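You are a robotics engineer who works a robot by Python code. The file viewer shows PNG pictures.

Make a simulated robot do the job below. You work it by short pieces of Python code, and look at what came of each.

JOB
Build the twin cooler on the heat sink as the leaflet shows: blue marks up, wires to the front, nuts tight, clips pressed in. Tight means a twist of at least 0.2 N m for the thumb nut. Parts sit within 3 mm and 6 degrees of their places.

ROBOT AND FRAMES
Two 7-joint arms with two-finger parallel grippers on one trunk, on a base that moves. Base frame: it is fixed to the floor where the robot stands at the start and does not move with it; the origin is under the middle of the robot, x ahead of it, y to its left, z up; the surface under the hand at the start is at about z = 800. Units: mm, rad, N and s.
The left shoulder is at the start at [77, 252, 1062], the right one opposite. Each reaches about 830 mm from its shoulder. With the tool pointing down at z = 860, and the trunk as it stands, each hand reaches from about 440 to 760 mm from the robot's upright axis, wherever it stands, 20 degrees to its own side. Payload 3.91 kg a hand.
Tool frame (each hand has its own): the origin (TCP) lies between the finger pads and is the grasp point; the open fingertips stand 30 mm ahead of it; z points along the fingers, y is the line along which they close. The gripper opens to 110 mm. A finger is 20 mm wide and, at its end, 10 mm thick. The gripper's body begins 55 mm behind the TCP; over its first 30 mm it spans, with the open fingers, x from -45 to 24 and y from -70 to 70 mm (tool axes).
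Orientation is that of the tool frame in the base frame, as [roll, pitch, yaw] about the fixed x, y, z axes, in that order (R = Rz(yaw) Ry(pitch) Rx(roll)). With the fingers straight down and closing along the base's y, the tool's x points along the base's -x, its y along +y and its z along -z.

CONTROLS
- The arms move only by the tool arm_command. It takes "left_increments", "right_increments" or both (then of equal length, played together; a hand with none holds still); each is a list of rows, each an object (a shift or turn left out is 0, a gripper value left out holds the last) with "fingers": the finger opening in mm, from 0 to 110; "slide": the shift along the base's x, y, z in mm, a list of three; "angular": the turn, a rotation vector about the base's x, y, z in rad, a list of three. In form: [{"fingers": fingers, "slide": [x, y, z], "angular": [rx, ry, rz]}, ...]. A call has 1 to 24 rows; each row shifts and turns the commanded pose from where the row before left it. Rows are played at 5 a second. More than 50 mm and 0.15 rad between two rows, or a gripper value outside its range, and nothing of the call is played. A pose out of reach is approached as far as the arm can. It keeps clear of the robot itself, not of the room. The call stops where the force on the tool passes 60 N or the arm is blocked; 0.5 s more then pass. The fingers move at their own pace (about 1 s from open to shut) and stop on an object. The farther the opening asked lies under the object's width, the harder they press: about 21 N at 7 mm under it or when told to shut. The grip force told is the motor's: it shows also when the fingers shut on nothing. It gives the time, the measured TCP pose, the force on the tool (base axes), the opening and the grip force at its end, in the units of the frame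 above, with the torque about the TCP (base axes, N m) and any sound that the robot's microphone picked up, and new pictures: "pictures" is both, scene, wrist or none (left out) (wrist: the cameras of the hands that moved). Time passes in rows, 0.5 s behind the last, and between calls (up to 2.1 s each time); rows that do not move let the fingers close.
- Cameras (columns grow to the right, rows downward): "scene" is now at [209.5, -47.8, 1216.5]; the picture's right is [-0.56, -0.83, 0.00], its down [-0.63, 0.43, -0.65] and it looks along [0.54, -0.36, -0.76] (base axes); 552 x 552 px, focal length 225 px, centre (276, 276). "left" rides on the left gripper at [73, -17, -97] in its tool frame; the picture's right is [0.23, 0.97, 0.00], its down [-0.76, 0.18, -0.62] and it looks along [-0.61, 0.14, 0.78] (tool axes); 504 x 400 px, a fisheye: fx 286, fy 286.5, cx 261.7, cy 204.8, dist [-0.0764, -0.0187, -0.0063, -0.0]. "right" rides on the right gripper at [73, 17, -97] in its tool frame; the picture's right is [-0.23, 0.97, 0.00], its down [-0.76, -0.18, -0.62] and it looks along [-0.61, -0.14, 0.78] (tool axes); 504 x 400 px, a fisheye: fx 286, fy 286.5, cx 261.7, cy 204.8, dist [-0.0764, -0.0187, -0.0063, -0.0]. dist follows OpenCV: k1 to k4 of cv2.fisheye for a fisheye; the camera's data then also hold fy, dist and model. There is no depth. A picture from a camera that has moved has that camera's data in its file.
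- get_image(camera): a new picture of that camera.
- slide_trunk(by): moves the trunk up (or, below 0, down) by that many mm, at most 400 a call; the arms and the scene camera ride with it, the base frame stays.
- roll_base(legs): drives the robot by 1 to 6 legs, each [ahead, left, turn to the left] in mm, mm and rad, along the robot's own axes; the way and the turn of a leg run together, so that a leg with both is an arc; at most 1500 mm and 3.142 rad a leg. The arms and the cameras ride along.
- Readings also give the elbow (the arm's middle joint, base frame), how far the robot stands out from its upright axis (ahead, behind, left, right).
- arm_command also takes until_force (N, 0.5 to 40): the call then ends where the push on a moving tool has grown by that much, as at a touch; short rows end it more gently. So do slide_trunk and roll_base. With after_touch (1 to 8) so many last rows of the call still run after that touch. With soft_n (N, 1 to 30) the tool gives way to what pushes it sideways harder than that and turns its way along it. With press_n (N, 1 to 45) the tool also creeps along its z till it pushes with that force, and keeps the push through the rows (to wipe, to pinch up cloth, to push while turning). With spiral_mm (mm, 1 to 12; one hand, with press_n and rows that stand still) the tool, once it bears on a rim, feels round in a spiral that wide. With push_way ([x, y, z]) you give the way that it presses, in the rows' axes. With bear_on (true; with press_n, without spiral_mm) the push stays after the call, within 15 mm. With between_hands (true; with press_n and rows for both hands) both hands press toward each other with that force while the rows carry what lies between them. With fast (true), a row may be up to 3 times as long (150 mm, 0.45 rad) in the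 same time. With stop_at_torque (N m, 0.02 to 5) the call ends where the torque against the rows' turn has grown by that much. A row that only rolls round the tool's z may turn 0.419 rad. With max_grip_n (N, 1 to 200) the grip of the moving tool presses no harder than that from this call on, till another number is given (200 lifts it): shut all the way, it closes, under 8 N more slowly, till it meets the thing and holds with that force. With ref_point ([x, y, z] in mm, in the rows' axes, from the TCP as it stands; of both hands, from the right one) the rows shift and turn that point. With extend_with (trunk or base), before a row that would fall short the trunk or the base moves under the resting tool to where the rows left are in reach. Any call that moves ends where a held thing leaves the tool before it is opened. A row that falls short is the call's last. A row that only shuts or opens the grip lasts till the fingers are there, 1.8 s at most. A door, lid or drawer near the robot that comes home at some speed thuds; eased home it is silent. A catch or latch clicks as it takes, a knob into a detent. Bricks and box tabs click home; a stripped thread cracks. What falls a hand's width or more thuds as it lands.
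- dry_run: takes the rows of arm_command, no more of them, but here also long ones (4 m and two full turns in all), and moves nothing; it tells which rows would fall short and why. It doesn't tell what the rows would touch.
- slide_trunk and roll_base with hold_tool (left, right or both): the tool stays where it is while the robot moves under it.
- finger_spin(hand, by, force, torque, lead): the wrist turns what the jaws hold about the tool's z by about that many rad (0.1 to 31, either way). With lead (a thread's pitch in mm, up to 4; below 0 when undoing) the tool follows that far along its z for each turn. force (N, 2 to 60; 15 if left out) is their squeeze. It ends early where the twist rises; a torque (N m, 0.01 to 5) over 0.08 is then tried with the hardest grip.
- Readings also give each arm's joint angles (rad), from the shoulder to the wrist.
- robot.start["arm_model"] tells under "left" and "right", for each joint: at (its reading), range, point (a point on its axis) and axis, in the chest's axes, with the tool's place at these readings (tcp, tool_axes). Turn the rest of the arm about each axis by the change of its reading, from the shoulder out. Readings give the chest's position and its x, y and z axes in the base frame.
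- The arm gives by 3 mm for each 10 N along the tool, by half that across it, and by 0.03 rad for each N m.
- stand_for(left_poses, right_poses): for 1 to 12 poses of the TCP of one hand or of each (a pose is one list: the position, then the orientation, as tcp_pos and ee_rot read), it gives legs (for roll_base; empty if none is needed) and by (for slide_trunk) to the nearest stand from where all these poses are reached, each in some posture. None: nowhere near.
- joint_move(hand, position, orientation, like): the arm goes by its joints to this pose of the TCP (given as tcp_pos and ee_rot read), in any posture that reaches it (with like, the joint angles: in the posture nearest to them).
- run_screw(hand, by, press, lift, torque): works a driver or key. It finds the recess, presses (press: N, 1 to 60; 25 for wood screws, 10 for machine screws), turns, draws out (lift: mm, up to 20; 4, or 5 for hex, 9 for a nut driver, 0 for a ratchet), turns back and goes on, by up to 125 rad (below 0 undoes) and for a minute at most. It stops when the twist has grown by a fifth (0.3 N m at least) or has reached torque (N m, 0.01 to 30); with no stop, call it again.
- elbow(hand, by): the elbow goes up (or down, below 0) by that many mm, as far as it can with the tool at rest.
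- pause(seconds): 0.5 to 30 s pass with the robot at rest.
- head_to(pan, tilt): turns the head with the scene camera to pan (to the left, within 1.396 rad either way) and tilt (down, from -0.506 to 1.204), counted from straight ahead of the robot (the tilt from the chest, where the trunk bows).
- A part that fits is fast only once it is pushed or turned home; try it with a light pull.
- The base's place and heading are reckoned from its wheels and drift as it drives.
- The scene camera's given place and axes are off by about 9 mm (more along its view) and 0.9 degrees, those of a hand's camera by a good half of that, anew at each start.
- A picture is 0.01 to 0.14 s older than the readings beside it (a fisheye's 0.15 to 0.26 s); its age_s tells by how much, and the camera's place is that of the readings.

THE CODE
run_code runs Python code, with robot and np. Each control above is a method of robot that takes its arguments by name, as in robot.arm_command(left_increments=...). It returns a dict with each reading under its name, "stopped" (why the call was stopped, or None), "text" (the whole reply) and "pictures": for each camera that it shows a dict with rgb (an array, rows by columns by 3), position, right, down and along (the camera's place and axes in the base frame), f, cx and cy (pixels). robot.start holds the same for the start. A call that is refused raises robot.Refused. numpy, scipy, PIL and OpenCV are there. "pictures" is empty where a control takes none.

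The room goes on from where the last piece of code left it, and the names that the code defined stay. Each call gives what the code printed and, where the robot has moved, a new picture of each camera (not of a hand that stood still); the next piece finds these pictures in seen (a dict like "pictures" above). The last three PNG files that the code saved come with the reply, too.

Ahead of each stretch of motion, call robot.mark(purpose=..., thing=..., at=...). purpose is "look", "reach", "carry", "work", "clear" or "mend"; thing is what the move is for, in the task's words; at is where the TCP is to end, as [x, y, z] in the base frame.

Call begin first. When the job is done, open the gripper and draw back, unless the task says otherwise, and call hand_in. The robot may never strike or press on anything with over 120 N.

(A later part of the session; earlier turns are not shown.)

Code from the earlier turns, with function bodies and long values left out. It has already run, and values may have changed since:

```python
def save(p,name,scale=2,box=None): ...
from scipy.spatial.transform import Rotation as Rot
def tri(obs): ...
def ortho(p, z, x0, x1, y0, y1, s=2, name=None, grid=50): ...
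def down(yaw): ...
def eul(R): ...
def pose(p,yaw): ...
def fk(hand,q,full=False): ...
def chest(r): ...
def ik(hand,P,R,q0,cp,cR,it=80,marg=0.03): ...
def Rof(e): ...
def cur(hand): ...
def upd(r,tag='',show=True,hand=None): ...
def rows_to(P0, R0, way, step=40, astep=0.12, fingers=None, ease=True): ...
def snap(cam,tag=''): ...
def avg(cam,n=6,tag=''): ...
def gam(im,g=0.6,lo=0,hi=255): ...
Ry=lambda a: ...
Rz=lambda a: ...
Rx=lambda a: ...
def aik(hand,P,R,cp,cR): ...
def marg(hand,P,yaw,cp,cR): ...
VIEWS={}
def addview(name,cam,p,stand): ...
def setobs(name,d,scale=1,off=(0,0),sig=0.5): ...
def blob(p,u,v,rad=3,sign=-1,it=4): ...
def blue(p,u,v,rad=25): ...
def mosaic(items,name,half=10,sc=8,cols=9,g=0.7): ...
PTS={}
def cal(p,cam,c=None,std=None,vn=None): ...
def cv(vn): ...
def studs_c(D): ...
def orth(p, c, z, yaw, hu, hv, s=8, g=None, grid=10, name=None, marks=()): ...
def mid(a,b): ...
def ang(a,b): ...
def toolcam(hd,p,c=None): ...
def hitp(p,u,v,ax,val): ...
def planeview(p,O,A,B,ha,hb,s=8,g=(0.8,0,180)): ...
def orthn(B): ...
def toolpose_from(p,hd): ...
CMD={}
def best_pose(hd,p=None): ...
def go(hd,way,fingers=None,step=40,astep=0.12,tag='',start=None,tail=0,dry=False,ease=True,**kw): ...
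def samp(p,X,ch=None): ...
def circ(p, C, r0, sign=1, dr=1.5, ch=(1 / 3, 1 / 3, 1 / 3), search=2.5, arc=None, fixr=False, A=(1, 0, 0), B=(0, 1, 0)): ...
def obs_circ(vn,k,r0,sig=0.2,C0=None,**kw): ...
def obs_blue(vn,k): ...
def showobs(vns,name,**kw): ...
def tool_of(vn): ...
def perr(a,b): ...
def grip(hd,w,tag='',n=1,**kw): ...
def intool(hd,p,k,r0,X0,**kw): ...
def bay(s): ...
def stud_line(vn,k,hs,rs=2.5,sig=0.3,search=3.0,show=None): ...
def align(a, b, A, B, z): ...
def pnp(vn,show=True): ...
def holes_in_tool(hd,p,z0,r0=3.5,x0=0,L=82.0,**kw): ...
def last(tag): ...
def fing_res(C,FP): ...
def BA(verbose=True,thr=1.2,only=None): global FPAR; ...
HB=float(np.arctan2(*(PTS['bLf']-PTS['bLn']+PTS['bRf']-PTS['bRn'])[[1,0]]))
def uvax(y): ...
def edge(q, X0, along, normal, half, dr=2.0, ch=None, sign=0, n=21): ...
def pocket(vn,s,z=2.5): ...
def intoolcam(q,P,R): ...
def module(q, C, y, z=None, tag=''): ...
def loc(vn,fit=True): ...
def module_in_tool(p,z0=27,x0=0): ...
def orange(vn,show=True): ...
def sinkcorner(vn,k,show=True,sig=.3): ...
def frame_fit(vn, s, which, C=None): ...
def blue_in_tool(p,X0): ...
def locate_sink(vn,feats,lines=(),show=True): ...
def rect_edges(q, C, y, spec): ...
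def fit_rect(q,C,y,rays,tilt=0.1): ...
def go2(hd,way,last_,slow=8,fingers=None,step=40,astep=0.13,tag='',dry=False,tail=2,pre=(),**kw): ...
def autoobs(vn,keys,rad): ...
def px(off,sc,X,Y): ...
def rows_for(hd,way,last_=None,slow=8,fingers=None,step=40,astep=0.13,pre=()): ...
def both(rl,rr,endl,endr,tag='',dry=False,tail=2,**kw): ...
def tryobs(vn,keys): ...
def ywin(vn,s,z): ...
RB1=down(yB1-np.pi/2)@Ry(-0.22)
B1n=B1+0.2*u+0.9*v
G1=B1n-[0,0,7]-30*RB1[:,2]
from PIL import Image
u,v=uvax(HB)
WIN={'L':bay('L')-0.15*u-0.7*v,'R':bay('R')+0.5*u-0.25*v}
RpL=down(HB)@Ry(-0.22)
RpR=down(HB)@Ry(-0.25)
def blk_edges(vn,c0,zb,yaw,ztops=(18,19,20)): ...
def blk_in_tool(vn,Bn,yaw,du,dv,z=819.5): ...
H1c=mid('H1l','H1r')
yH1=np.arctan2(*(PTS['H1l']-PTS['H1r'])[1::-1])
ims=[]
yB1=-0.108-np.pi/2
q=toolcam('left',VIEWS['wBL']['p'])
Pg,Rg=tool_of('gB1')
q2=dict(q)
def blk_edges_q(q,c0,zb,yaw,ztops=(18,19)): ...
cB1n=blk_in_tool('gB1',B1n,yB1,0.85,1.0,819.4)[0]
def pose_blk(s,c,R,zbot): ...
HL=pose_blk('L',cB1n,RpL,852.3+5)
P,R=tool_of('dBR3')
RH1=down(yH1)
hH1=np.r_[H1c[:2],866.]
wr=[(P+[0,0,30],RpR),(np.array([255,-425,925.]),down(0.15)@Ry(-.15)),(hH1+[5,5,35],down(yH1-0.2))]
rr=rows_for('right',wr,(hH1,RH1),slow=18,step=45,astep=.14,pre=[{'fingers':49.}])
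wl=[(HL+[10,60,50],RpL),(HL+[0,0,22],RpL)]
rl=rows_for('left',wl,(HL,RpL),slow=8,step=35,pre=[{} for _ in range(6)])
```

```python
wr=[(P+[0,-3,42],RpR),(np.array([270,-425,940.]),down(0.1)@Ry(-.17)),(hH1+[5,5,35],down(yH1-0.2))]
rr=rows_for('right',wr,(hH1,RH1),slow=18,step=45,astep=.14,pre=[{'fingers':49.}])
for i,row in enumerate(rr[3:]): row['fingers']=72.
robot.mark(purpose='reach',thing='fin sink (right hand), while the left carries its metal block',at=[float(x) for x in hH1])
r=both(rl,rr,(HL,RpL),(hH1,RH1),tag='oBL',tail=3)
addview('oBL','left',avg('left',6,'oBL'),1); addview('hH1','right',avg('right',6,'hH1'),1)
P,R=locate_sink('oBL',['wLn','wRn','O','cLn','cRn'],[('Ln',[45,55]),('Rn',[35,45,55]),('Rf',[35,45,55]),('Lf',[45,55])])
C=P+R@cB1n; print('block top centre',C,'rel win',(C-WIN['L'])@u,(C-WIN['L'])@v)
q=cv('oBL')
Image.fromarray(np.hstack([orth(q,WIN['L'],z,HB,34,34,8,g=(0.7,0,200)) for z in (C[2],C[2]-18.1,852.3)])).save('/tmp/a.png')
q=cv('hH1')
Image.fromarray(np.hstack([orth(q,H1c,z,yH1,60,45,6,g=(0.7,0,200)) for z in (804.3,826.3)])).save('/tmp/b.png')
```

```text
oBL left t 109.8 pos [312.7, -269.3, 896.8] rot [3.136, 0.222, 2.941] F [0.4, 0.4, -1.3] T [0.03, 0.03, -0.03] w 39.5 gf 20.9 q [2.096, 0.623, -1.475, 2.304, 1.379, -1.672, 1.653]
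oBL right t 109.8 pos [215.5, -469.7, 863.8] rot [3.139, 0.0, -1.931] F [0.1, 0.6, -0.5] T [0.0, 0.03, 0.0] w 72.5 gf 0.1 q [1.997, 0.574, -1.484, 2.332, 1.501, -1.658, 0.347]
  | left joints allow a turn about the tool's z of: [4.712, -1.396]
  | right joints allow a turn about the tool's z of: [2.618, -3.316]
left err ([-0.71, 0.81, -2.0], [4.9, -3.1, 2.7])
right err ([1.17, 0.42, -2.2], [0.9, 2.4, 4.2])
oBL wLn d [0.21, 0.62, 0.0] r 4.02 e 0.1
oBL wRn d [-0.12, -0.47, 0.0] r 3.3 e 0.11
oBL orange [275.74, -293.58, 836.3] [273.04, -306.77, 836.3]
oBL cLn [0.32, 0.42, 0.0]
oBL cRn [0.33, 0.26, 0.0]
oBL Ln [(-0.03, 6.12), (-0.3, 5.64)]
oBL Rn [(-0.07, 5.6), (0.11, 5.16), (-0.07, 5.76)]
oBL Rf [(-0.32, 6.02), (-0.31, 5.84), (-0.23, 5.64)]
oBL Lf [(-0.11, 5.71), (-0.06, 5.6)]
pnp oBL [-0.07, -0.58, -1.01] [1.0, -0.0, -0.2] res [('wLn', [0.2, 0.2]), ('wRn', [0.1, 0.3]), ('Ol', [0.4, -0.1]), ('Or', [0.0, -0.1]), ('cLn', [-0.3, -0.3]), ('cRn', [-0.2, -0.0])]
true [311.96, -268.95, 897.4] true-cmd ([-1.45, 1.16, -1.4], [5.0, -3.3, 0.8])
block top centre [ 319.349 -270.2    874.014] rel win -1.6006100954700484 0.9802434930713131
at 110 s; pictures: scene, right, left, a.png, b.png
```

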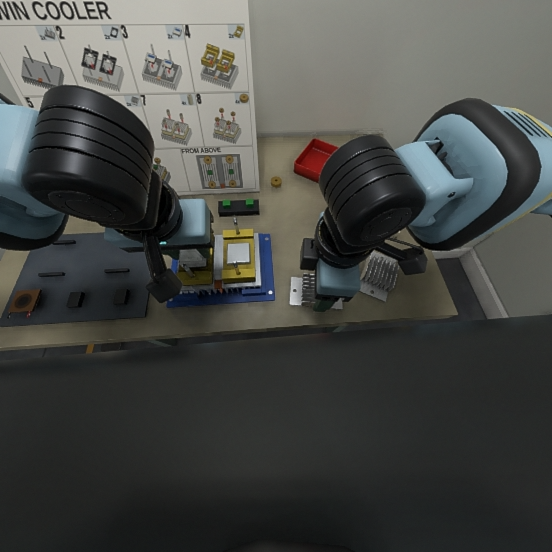

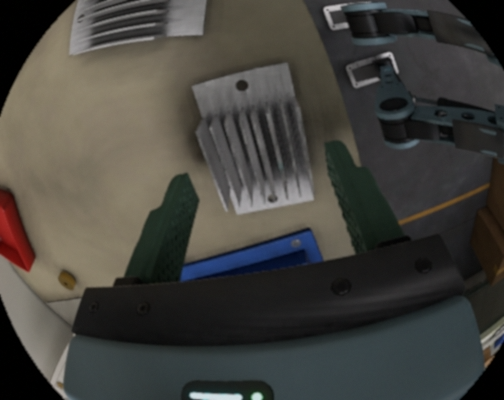

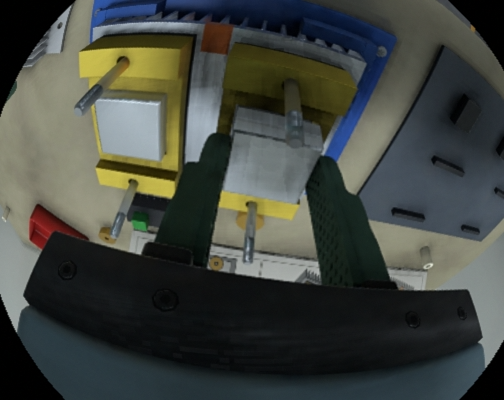

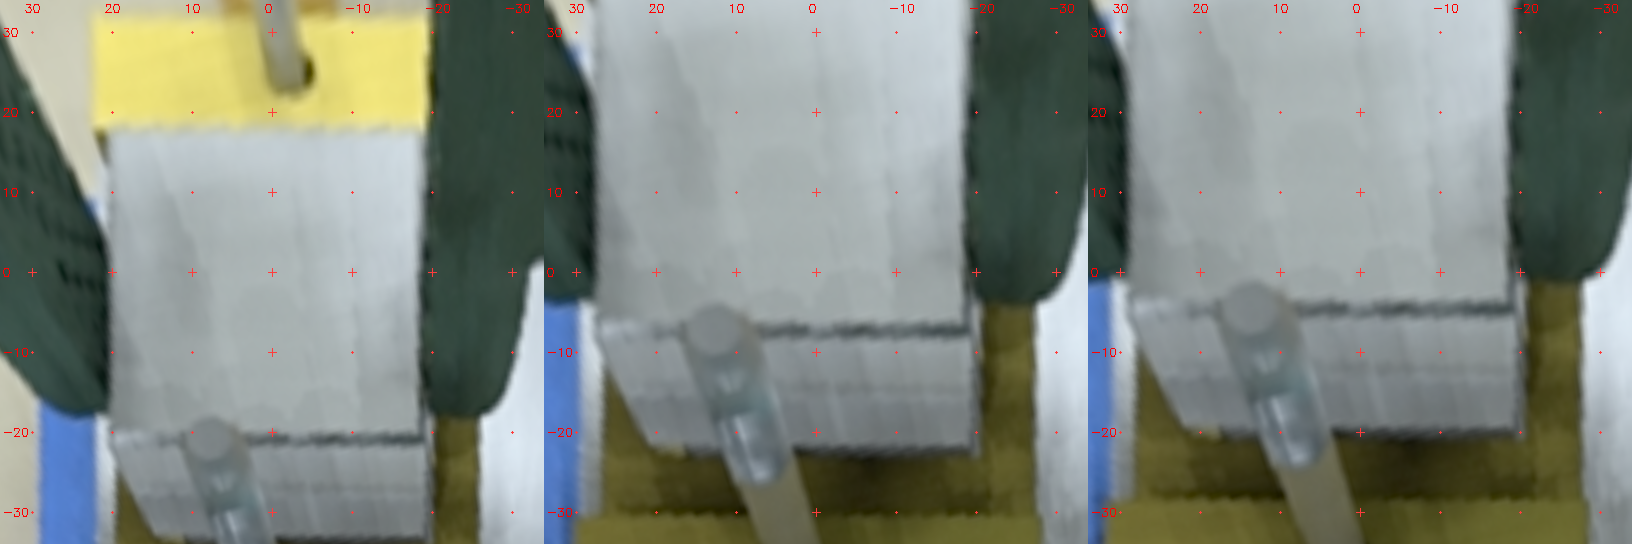

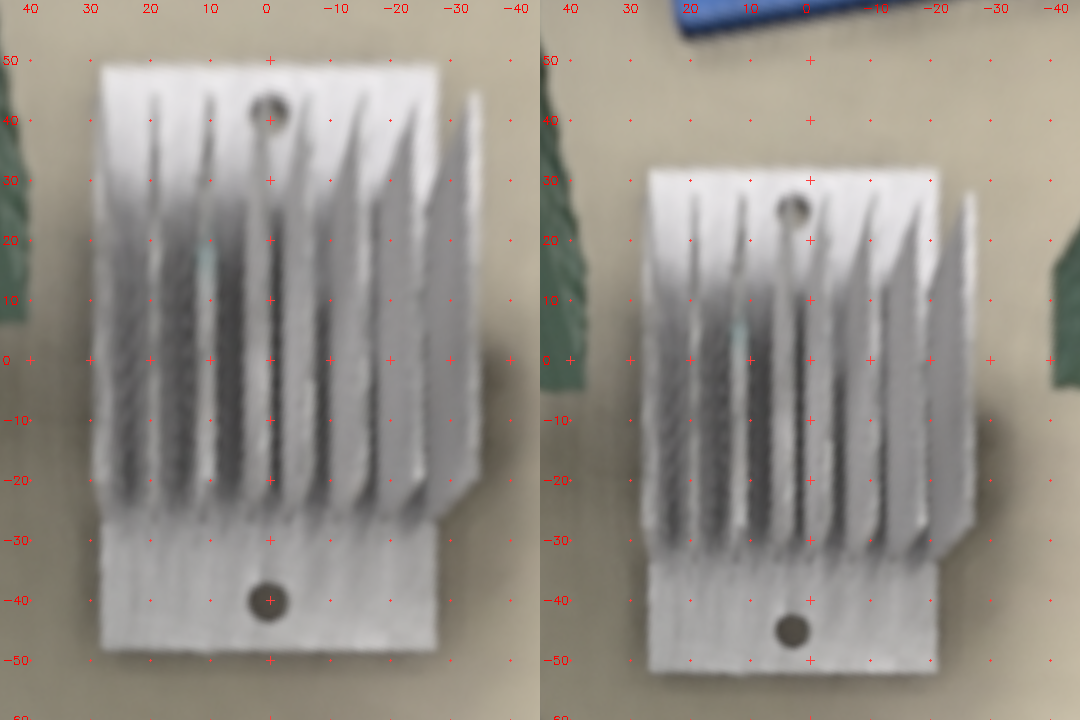

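```python
obs_circ('hH1','H1r',3.2,search=3,sig=.2); obs_circ('hH1','H1l',3.2,search=3,sig=.4); obs_circ('hH1','wRn',3.5,sign=-1,search=3,sig=.4); pnp('hH1'); Pr,Rr=loc('hH1')
gH1=np.r_[H1c[:2],838.5]
d=1.7*u-1.1*v; dr=gH1-Pr; ar=Rot.from_matrix(RH1@Rr.T).as_rotvec()
F=lambda x:[float(a) for a in x]
rl=[{'slide':F(d)},{},{},{'slide':[0,0,-2.5]},{'slide':[0,0,-3]},{'slide':[0,0,-3.5]},{'slide':[0,0,-3]},{'slide':[0,0,-2.5]},{},{}]
rr=[{'slide':F([dr[0]/2,dr[1]/2,dr[2]/6]),'angular':F(ar/2)}]*2+[{'slide':[0,0,float(dr[2]/6)]}]*4+[{},{'fingers':0.},{},{}]
robot.mark(purpose='carry',thing='metal block (left hand), while the right grips a fin sink',at=F(P+d+[0,0,-14.5]))
r=upd(robot.arm_command(left_increments=rl,right_increments=rr,until_force=5),'dBL'); CMD['left']=None; CMD['right']=None
addview('dBL','left',avg('left',6,'dBL'),1); addview('gH1','right',avg('right',6,'gH1'),1)
P,R=locate_sink('dBL',['wLn','wRn','O','cLn','cRn'],[('Rn',[35,45,55]),('Rf',[35,45,55]),('Lf',[45,55])])
C=P+R@cB1n; print('block top centre',C,'rel win',(C-WIN['L'])@u,(C-WIN['L'])@v)
q=cv('dBL')
Image.fromarray(np.hstack([orth(q,WIN['L'],z,HB,34,34,8,g=(0.7,0,200)) for z in (C[2],C[2]-18.1,852.3)])).save('/tmp/a.png')
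```

```text
hH1 H1r d [-0.03, 0.67, 0.0] r 3.36 e 0.04
hH1 H1l d [-0.13, -0.06, 0.0] r 3.35 e 0.08
hH1 wRn d [-0.21, -1.86, 0.0] r 4.29 e 0.25
pnp hH1 [-0.36, -1.01, 1.9] [0.3, -0.1, 1.0] res [('H1r', [-0.1, -0.0]), ('H1l', [-0.0, -0.4]), ('wRn', [0.7, 0.6])]
true [215.12, -469.76, 863.82] true-cmd ([0.79, 0.35, -2.18], [2.2, 0.4, 7.2])
dBL left t 112.3 pos [315.8, -271.3, 883.1] rot [3.138, 0.222, 2.941] F [0.6, -0.1, 1.2] T [-0.01, 0.0, 0.0] w 39.5 gf 21.0 q [2.068, 0.618, -1.494, 2.295, 1.339, -1.658, 1.648]
dBL right t 112.3 pos [213.6, -470.5, 837.3] rot [3.14, -0.001, -1.939] F [1.0, 0.1, 0.1] T [-0.06, 0.03, 0.03] w 55.1 gf 20.4 q [1.948, 0.581, -1.527, 2.328, 1.422, -1.634, 0.347]
  | left joints allow a turn about the tool's z of: [4.712, -1.396]
  | right joints allow a turn about the tool's z of: [2.618, -3.316]
dBL wLn d [-0.9, 0.76, 0.0] r 3.88 e 0.15
dBL wRn d [2.58, 2.92, 0.0] r 4.71 e 0.22
dBL orange [274.68, -295.05, 836.3] [271.74, -308.81, 836.3]
dBL cLn [-0.09, 0.08, 0.0]
dBL cRn [-1.42, 1.58, 0.0]
dBL Rn [(0.67, 5.65), (0.62, 5.64), (0.6, 5.77)]
dBL Rf [(0.43, 6.02), (0.17, 6.21), (0.33, 5.47)]
dBL Lf [(0.28, 5.68), (0.21, 5.6)]
pnp dBL [0.89, 0.0, 0.58] [-5.2, 2.5, -1.7] res [('wLn', [-0.0, 0.3]), ('wRn', [-1.6, -2.8]), ('Ol', [0.4, -0.4]), ('Or', [1.0, -0.4]), ('cLn', [-0.5, -0.2]), ('cRn', [-4.0, 0.5])]
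true [314.29, -271.05, 884.9] true-cmd None
block top centre [ 321.607 -272.458  861.501] rel win 1.0642391614303286 -0.7791297919885625
at 112 s; pictures: scene, right, left, a.png
```

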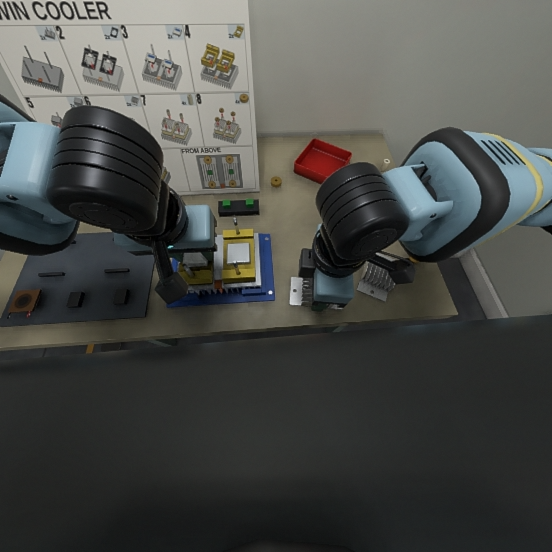

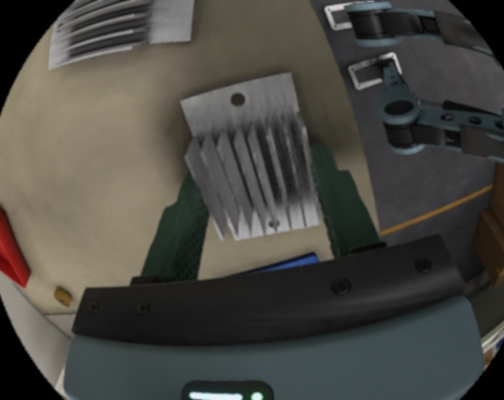

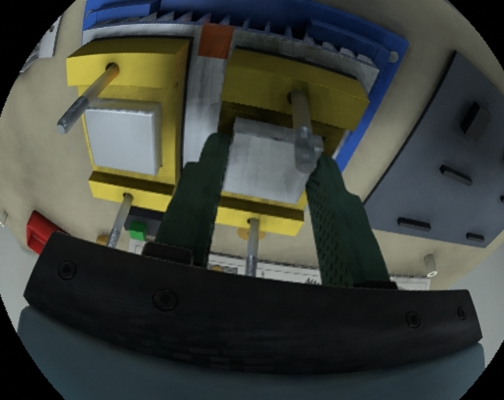

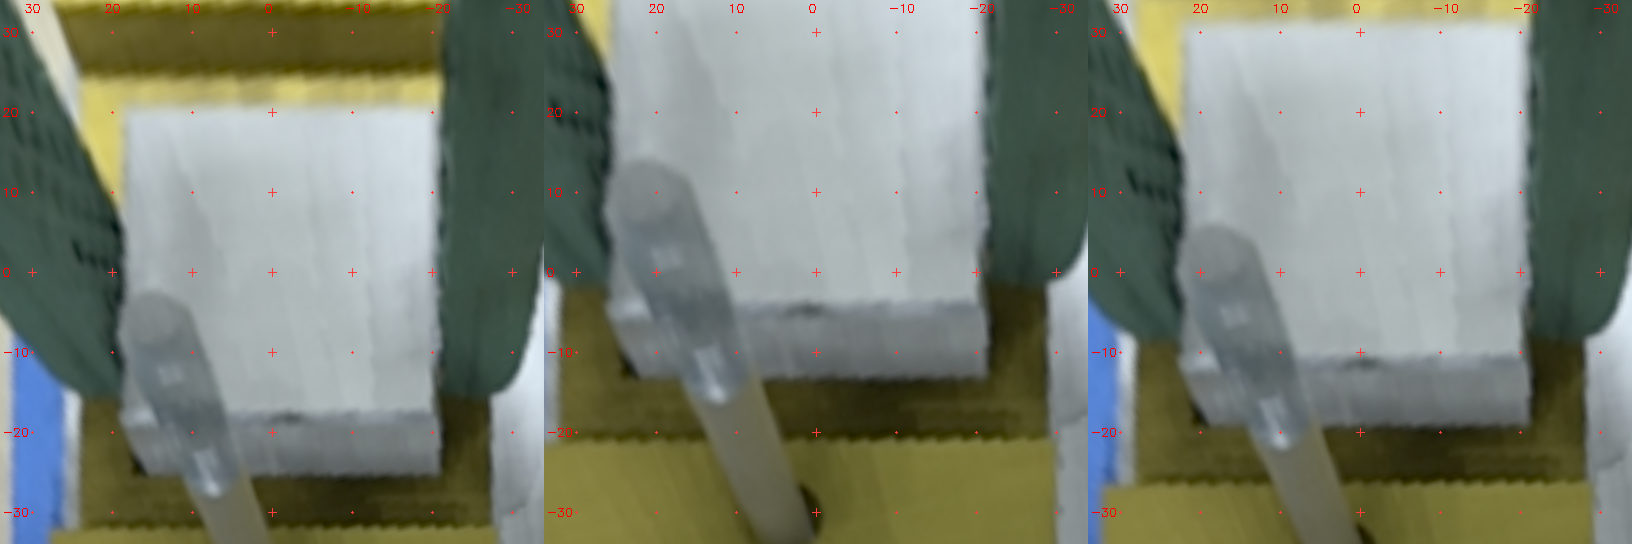

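```python
def sink_in_tool(p,hd='right',z0=33.0):
    tc=toolcam(hd,p); X,Y=np.eye(3)[:2]; z=z0
    for it in range(2):
        a,ra,ea=circ(tc,[41,0,z],3.35,search=3)
        e1=edge(tc,[40,28,z],X,Y,7,2.2); e2=edge(tc,[40,-28,z],X,Y,7,2.2); en=edge(tc,[49,0,z],Y,X,22,2.5); ef=edge(tc,[-49,0,z],Y,X,16,2.5)
        L=49+en[0]+49-ef[0]; W=56+e1[0]-e2[0]
        b,rb,eb=circ(tc,[-41,0,z],3.35,search=3)
        print('z',round(z,2),'near',a.round(2),round(ra,2),round(ea,2),'far',b.round(2),round(rb,2),round(eb,2),'L',round(L,2),'W',round(W,2),'edges n',en.round(3),'f',ef.round(3),'sides',e1.round(3),e2.round(3))
        o=tc['position']; s=82/np.linalg.norm(a-b); a=o+(a-o)*s; b=o+(b-o)*s; z=a[2]
    return a,b
aH,bH=sink_in_tool(VIEWS['gH1']['p']); print(aH,bH)
obs_circ('gH1','H1r',3.35,search=3,sig=.2); obs_circ('gH1','H1l',3.35,search=3,sig=.4)
q=cv('gH1')
Image.fromarray(np.hstack([orth(q,H1c,z,yH1,55,35,9,g=(0.7,0,200)) for z in (804.3,826.3)])).save('/tmp/b.png')
```

```text
z 33.0 near [40.83  0.28 33.  ] 3.44 0.03 far [-40.29   0.32  33.  ] 3.44 0.09 L 97.45 W 55.84 edges n [-0.085  0.001] f [0.468 0.003] sides [ 0.128 -0.008] [0.289 0.003]
z 34.45 near [40.44  0.06 34.45] 3.48 0.03 far [-41.56   0.1   34.45] 3.47 0.09 L 98.51 W 56.45 edges n [-0.385  0.001] f [-0.892  0.003] sides [ 0.21  -0.008] [-0.235  0.003]
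[40.445  0.063 34.443] [-41.555   0.098  34.443]
gH1 H1r d [1.36, 0.4, 0.0] r 3.49 e 0.03
gH1 H1l d [1.6, 0.57, 0.0] r 3.48 e 0.09
at 112 s; pictures: b.png
```

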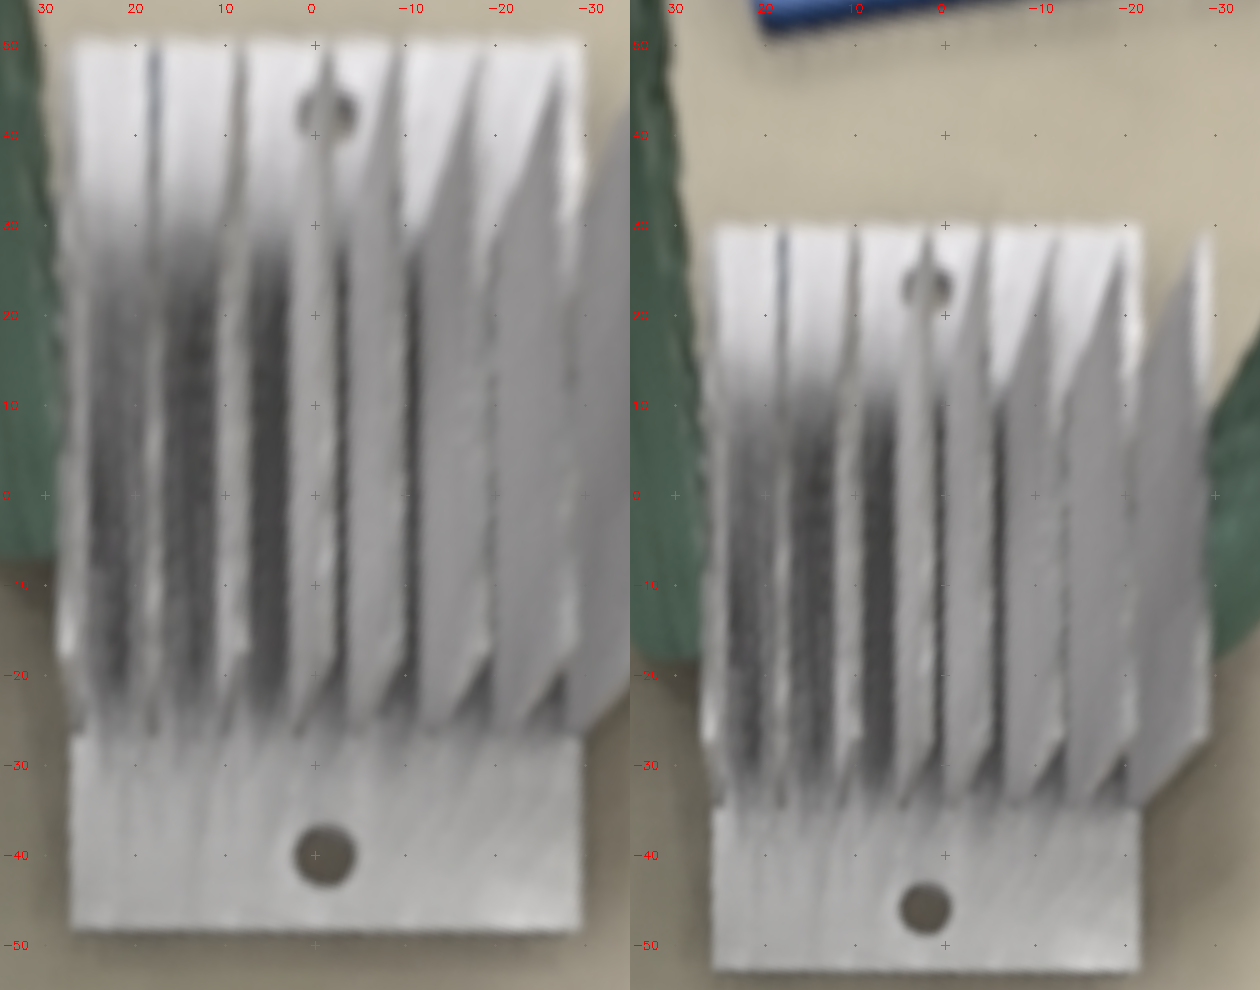

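```python
aH=np.array([40.7,0.1,34.]); bH=np.array([-41.3,0.1,34.])
oHL,RHL=align(aH,bH,PTS['tLn'],PTS['tLf'],900.5+4+37); print(oHL,eul(RHL))
CMD['right']=(gH1,RH1); CMD['left']=(np.array([314.6,-270.9,883.3]),RpL)
wr=[(gH1+[0,0,40],RH1),(np.array([235,-440,957.]),down(0.8)),(np.array([300,-320,960.]),down(0.0)),(oHL+[0,0,12],RHL)]
rr=rows_for('right',wr,(oHL,RHL),slow=6,step=45,astep=.14)
RV=down(HB); hV2=np.r_[PTS['V2'][:2],866.]
Pl=CMD['left'][0]
wl=[(Pl+[0,3,42],RpL),(np.array([350,-190,940.]),down(HB)@Ry(-.15)),(hV2+[-15,-8,35],RV)]
rl=rows_for('left',wl,(hV2,RV),slow=18,step=45,astep=.14,pre=[{'fingers':49.}])
for row in rl[4:]: row['fingers']=28.
print(len(rl),len(rr)); both(rl,rr,(hV2,RV),(oHL,RHL),dry=True,tail=3)
```

```text
[ 320.664 -270.866  941.5  ] [3.142 0.    2.939]
13 14
17 every row is in reach
at 112 s; pictures: scene
```

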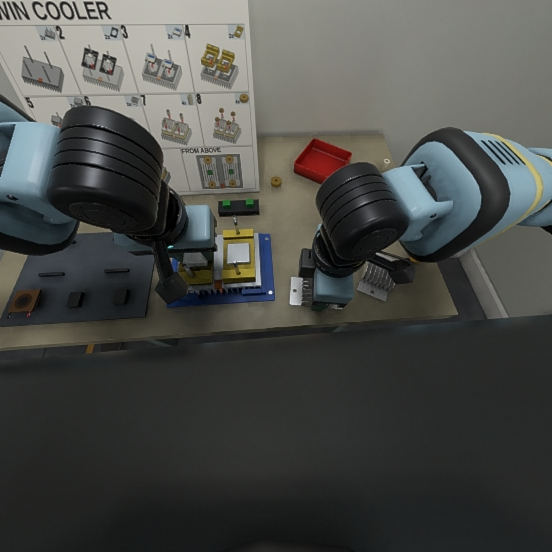

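```python
oHL=oHL+[0,0,1.5]; rr=rows_for('right',wr,(oHL,RHL),slow=6,step=45,astep=.14,pre=[{}])
for k in ['H1l','H1r']: PTS.pop(k,None)
robot.mark(purpose='carry',thing='fin sink',at=F(oHL))
r=both(rl,rr,(hV2,RV),(oHL,RHL),tag='oHL',tail=3)
addview('oHL','right',avg('right',6,'oHL'),1); addview('hV2','left',avg('left',6,'hV2'),1)
save(VIEWS['oHL']['p'],'/tmp/a.png',2); save(VIEWS['hV2']['p'],'/tmp/b.png',2)
print(sink_in_tool(VIEWS['oHL']['p'],z0=34))
```

```text
oHL left t 116.3 pos [507.6, -58.1, 863.8] rot [3.137, 0.002, 2.941] F [0.3, 0.0, -0.4] T [-0.02, 0.02, 0.01] w 28.3 gf 0.0 q [2.04, 0.983, -1.464, 1.602, 1.517, -1.602, 0.607]
oHL right t 116.3 pos [319.0, -271.9, 943.8] rot [3.136, 0.004, 2.937] F [0.7, 0.1, -0.9] T [-0.02, 0.0, 0.01] w 55.1 gf 21.0 q [2.26, -0.08, -1.487, 1.557, 1.693, -1.641, 1.663]
  | left joints allow a turn about the tool's z of: [3.491, -2.269]
  | right joints allow a turn about the tool's z of: [1.396, -4.538]
left err ([-2.4, -0.47, -2.2], [4.1, -2.9, 1.5])
right err ([-1.66, -1.03, 0.8], [4.7, -5.0, -2.3])
z 34 near [40.77  0.37 34.  ] 3.44 0.12 far [-42.34   0.19  34.  ] 3.05 0.16 L 98.4 W 56.16 edges n [-0.181  0.008] f [-0.576  0.008] sides [ 0.059 -0.   ] [-0.1    0.007]
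z 32.21 near [41.24  0.63 32.21] 3.4 0.11 far [-40.76   0.49  32.21] 3.0 0.19 L 97.1 W 55.18 edges n [0.184 0.009] f [1.082 0.006] sides [-0.275  0.048] [0.543 0.009]
(array([41.239,  0.629, 32.218]), array([-40.761,   0.485,  32.218]))
at 116 s; pictures: scene, right, left, a.png, b.png
```

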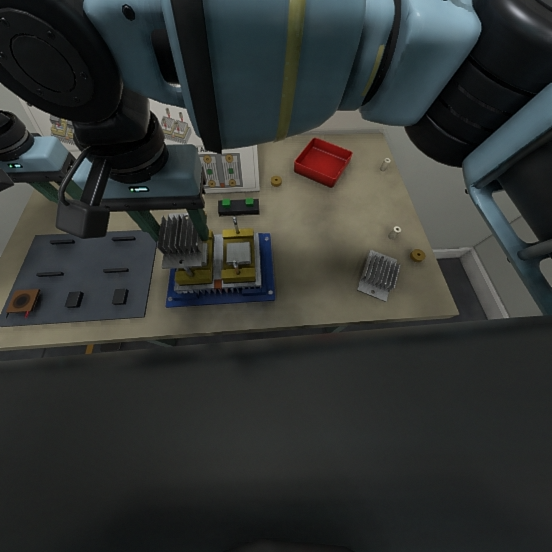

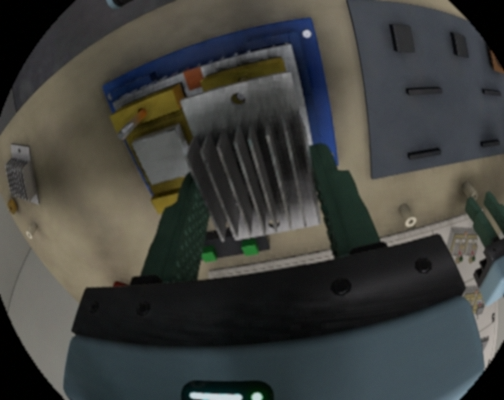

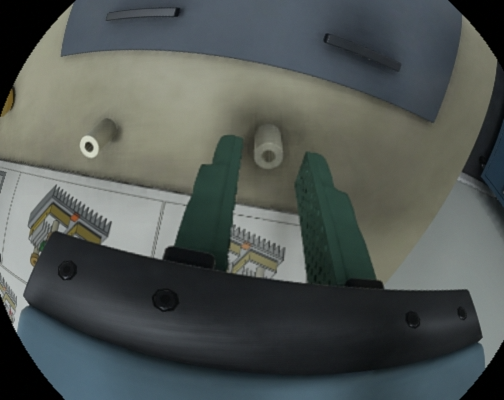

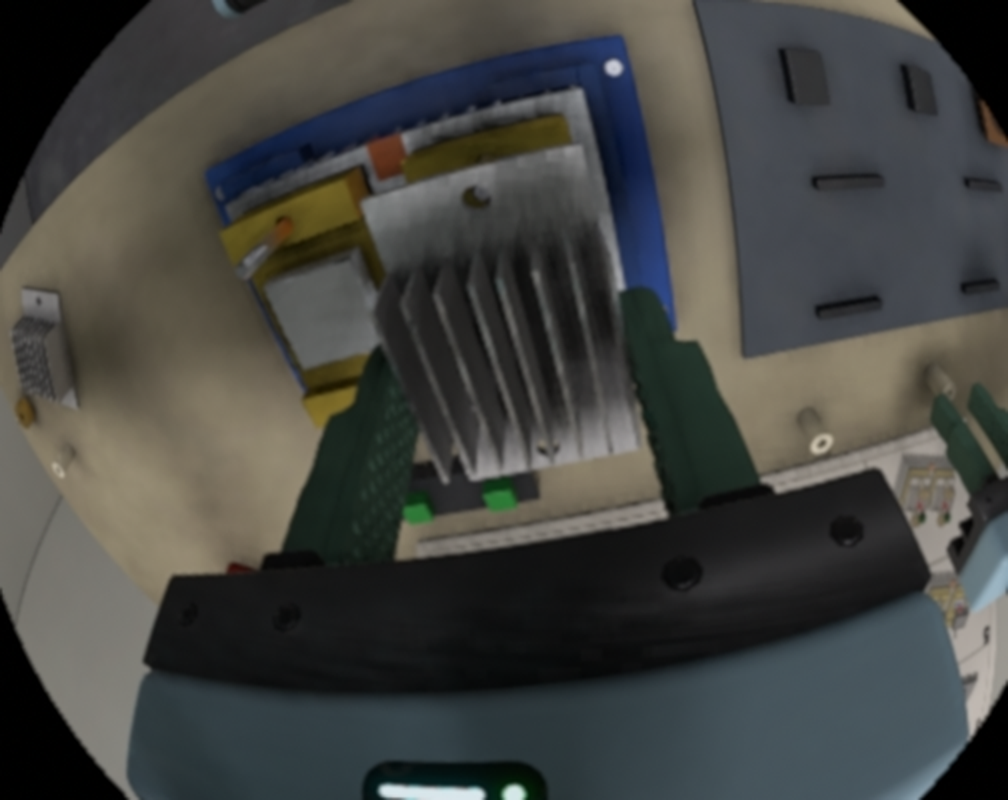

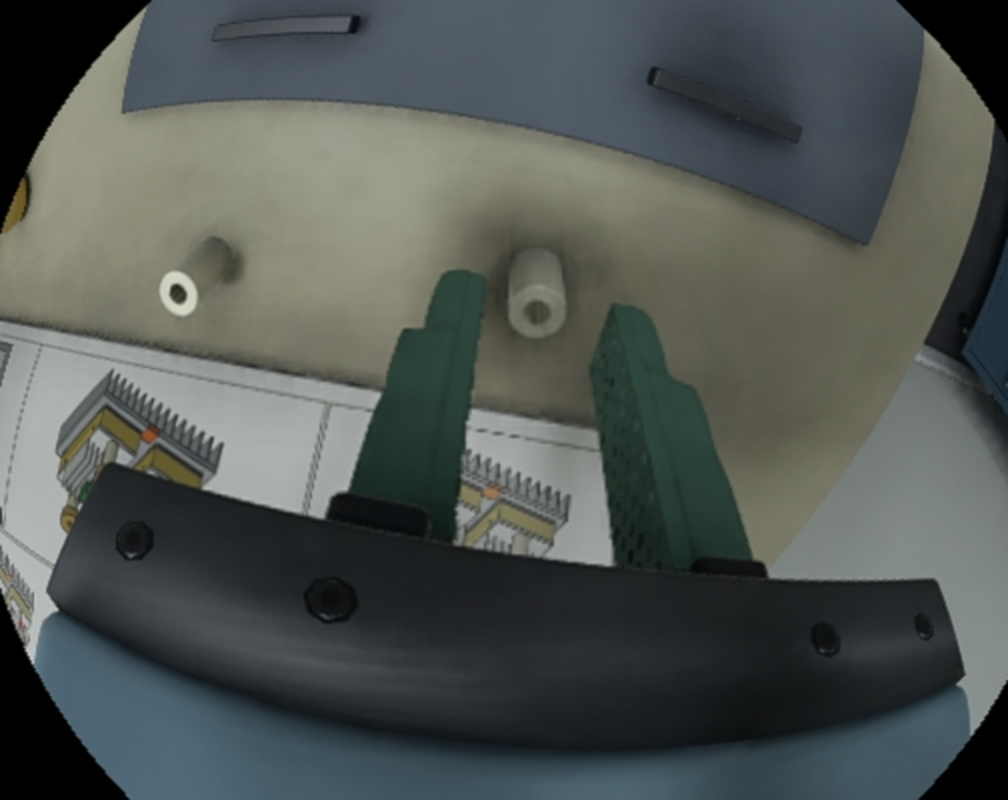

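```python
P,R=locate_sink('oHL',['wLn','V1','H2n','O','cLn','cRn'],[('Rn',[35,45,55])])
def hole_err(P,R,s,a,b):
    for k,h in (('n',a),('f',b)):
        X=P+R@h; t=PTS['t'+s+k]; print(k,'hole-stud u,v,z',round((X-t)@u,2),round((X-t)@v,2),round(X[2]-t[2],2))
hole_err(P,R,'L',aH,bH)
showobs(['oHL'],'/tmp/b.png')
q=cv('oHL'); im1=orth(q,PTS['tLn'],900.5,HB,14,14,20,g=(0.7,0,200),grid=2,marks=[(*PTS['tLn'][:2],2.9)])
tryobs('hV2',['V1','V2']); pnp('hV2'); Pl,Rl=loc('hV2')
q=cv('hV2'); im2=orth(q,PTS['V2'],826.7,HB,14,14,20,g=(0.7,0,200),grid=2,marks=[(*PTS['V2'][:2],7.4)]); im3=orth(q,PTS['V2'],801.3,HB,14,14,20,g=(0.7,0,200),grid=2,marks=[(*PTS['V2'][:2],7.4)])
Image.fromarray(np.hstack([im1,im2,im3])).save('/tmp/a.png')
```

```text
oHL wLn d [-0.04, -0.39, 0.0] r 3.62 e 0.08
oHL V1 d [-1.45, -0.58, 0.0] r 7.84 e 0.28
oHL H2n d [-0.25, 1.9, 0.0] r 3.13 e 0.24
oHL orange [275.3, -294.25, 836.3] [272.54, -306.88, 836.3]
oHL cLn [0.13, 0.16, 0.0]
oHL cRn [-0.52, -0.45, 0.0]
oHL Rn [(-0.48, 5.84), (-0.77, 5.2), (-0.79, 5.25)]
pnp oHL [-0.45, 0.26, 0.94] [-0.6, -1.8, 0.6] res [('wLn', [0.1, -0.0]), ('V1', [-0.1, 0.1]), ('H2n', [-0.0, 0.3]), ('Ol', [0.8, -0.1]), ('Or', [0.0, 0.5]), ('cLn', [-0.2, 0.1]), ('cRn', [0.6, 0.4])]
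true [319.15, -271.98, 944.31] true-cmd ([-1.51, -1.11, 1.31], [4.6, -6.0, -3.4])
n hole-stud u,v,z -1.1 -1.06 9.68
f hole-stud u,v,z -1.07 -1.34 10.07
hV2 V1 d [0.07, -1.62, 0.0] r 7.5 e 0.07
hV2 V2 d [-0.03, -1.14, 0.0] r 7.58 e 0.13
pnp hV2 [0.22, 1.09, -0.44] [0.5, -0.0, -0.1] res [('V1', [0.1, -0.1]), ('V2', [0.0, 0.1])]
true [508.11, -57.19, 865.48] true-cmd ([-1.88, 0.44, -0.52], [1.5, -2.9, 0.2])
at 116 s; pictures: b.png, a.png
```

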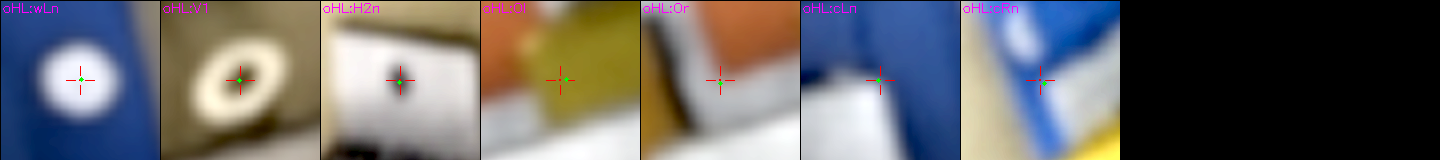

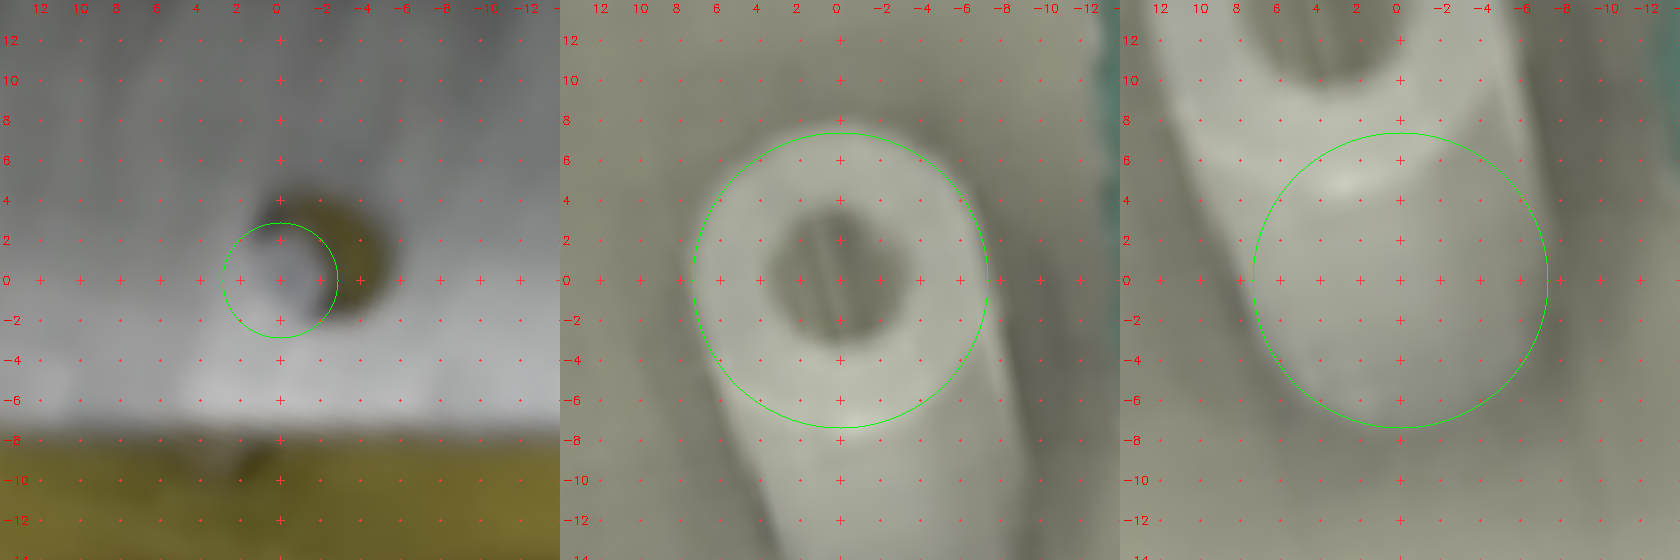

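```python
def steps(total,mx):
    n=int(np.ceil(abs(total)/mx)); return [total/n]*n
d=oHL-P; ar=Rot.from_matrix(RHL@R.T).as_rotvec()
rr=[{'slide':[float(d[0]),float(d[1]),-2.],'angular':F(ar)},{'slide':[0,0,-2.]},{'slide':[0,0,-3.]},{'slide':[0,0,-3.]}]+[{'slide':[0,0,s]} for s in steps(-35,5)]+[{'slide':[0,0,-2.]},{'slide':[0,0,-1.5]},{},{}]
gV2=np.r_[PTS['V2'][:2],844.7]; dl=gV2-Pl; al=Rot.from_matrix(RV@Rl.T).as_rotvec()
rl=[{'slide':F([dl[0]/2,dl[1]/2,dl[2]/5]),'angular':F(al/2)}]*2+[{'slide':[0,0,float(dl[2]/5)]}]*3+[{},{'fingers':0.}]
rl+=[{}]*(len(rr)-len(rl))
robot.mark(purpose='carry',thing='fin sink (right hand), while the left grips a sleeve',at=[float(oHL[0]),float(oHL[1]),897.])
r=upd(robot.arm_command(left_increments=rl,right_increments=rr,until_force=7),'dHL'); CMD['left']=None; CMD['right']=None
addview('dHL','right',avg('right',6,'dHL'),1); addview('gV2','left',avg('left',6,'gV2'),1)
save(VIEWS['dHL']['p'],'/tmp/a.png',2); save(VIEWS['gV2']['p'],'/tmp/b.png',2)
```

```text
dHL left t 118.5 pos [510.3, -57.8, 843.6] rot [3.137, 0.002, 2.941] F [0.1, -0.5, 0.6] T [0.0, -0.01, 0.01] w 13.9 gf 20.8 q [2.004, 0.972, -1.471, 1.588, 1.496, -1.566, 0.6]
dHL right t 118.5 pos [321.3, -270.7, 923.4] rot [-3.141, 0.0, 2.934] F [0.0, -0.6, 1.3] T [0.0, -0.03, 0.0] w 55.1 gf 20.8 q [2.225, -0.087, -1.513, 1.552, 1.663, -1.623, 1.66]
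STOPPED stopped in row 8 (right hand): the force on the tool changed by as much as was asked; the commanded pose now lies on the row's line, as far along as the tool got
  | left joints allow a turn about the tool's z of: [3.491, -2.269]
  | right joints allow a turn about the tool's z of: [1.396, -4.538]
  | stopped in row 8 (right hand): the force on the tool changed by as much as was asked; the commanded pose now lies on the row's line, as far along as the tool got
at 118 s; pictures: scene, right, left, a.png, b.png
```

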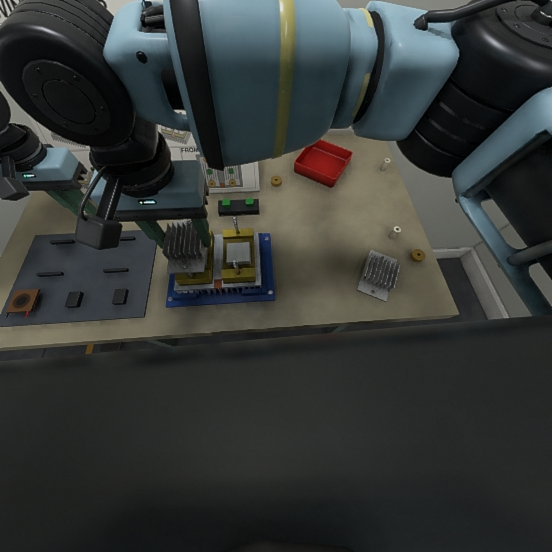

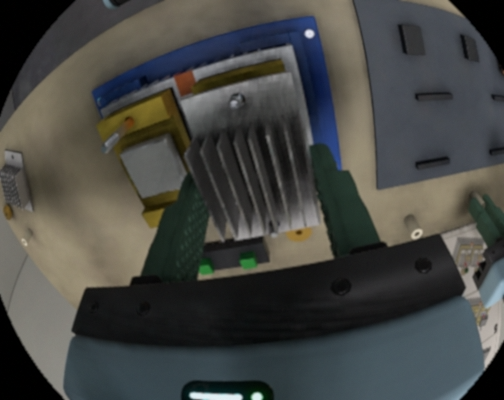

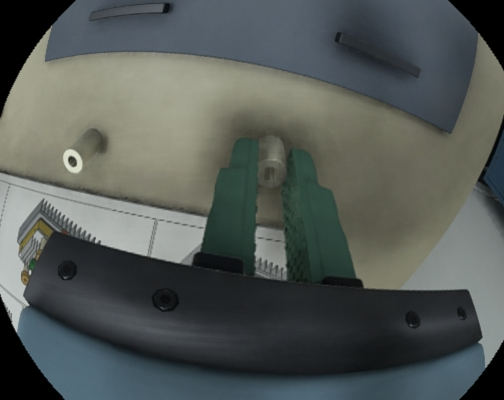

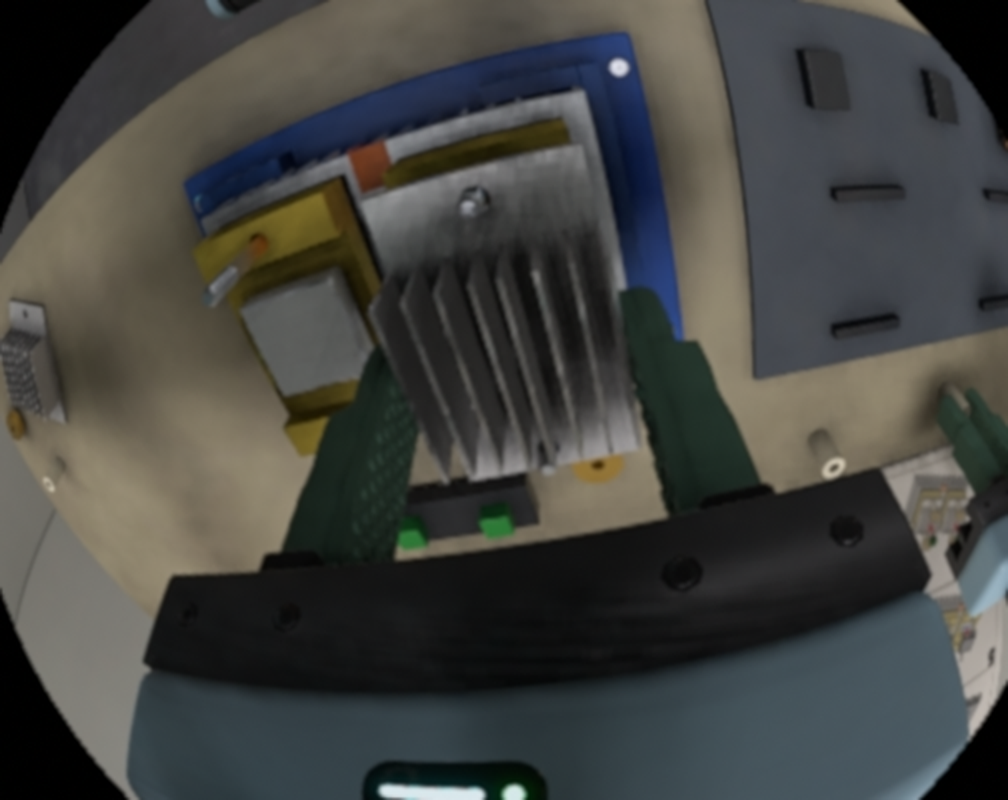

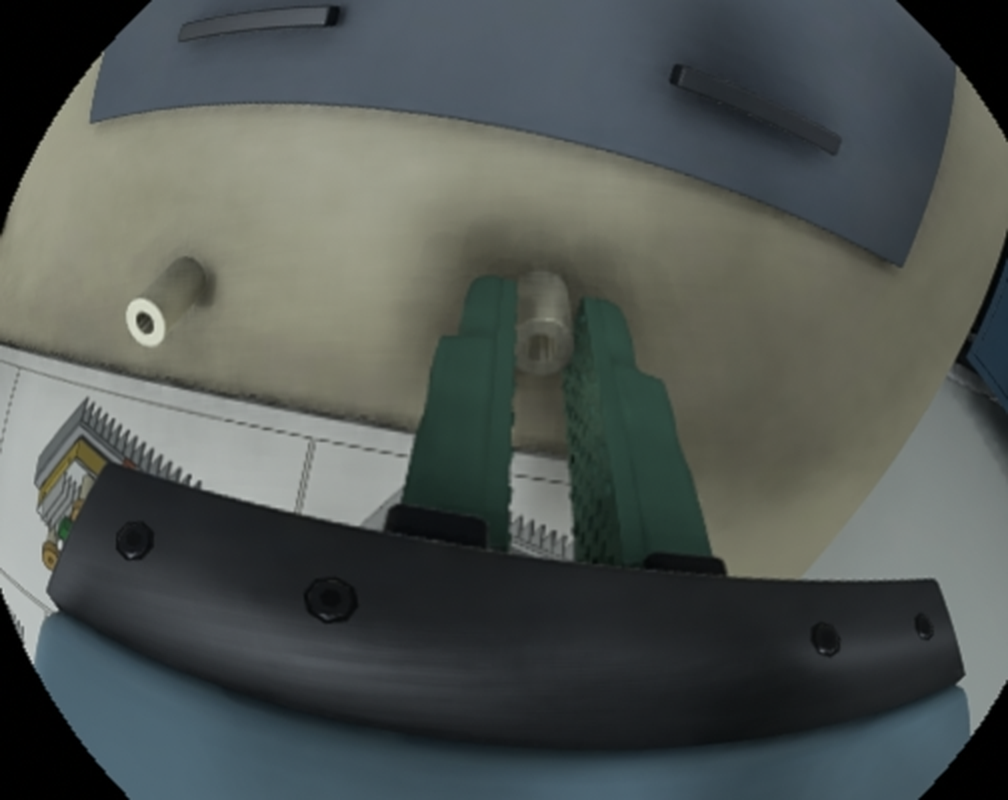

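```python
P,R=locate_sink('dHL',['wLn','V1','H2n','O','cLn'],[('Rn',[35,45,55])])
hole_err(P,R,'L',aH,bH); print(perr((P,R),(oHL,RHL)))
q=cv('dHL'); X=P+R@aH
Image.fromarray(np.hstack([orth(q,PTS['tLn'],z,HB,12,12,22,g=(0.7,0,200),grid=2,marks=[(*PTS['tLn'][:2],2.9)]) for z in (900.5,X[2])])).save('/tmp/a.png')
```

```text
dHL wLn d [0.13, -0.04, 0.0] r 3.63 e 0.06
dHL V1 d [0.34, 0.23, 0.0] r 7.82 e 0.22
dHL H2n d [-0.12, 0.17, 0.0] r 3.18 e 0.21
dHL orange [275.4, -293.88, 836.3] [272.8, -306.8, 836.3]
dHL cLn [0.14, 0.18, 0.0]
dHL Rn [(-0.12, 5.91), (-0.76, 5.01), (-0.71, 5.32)]
pnp dHL [-0.5, 0.0, 0.05] [-0.4, -1.0, -0.3] res [('wLn', [0.2, 0.1]), ('V1', [-0.2, -0.2]), ('H2n', [0.1, 0.3]), ('Ol', [0.6, 0.1]), ('Or', [-0.0, 0.3]), ('cLn', [-0.1, 0.2])]
true [321.33, -270.52, 924.07] true-cmd None
n hole-stud u,v,z 0.57 0.56 -10.36
f hole-stud u,v,z 0.59 0.33 -10.38
([0.66, 0.35, -18.93], [-0.9, 0.2, -2.7])
at 118 s; pictures: a.png
```

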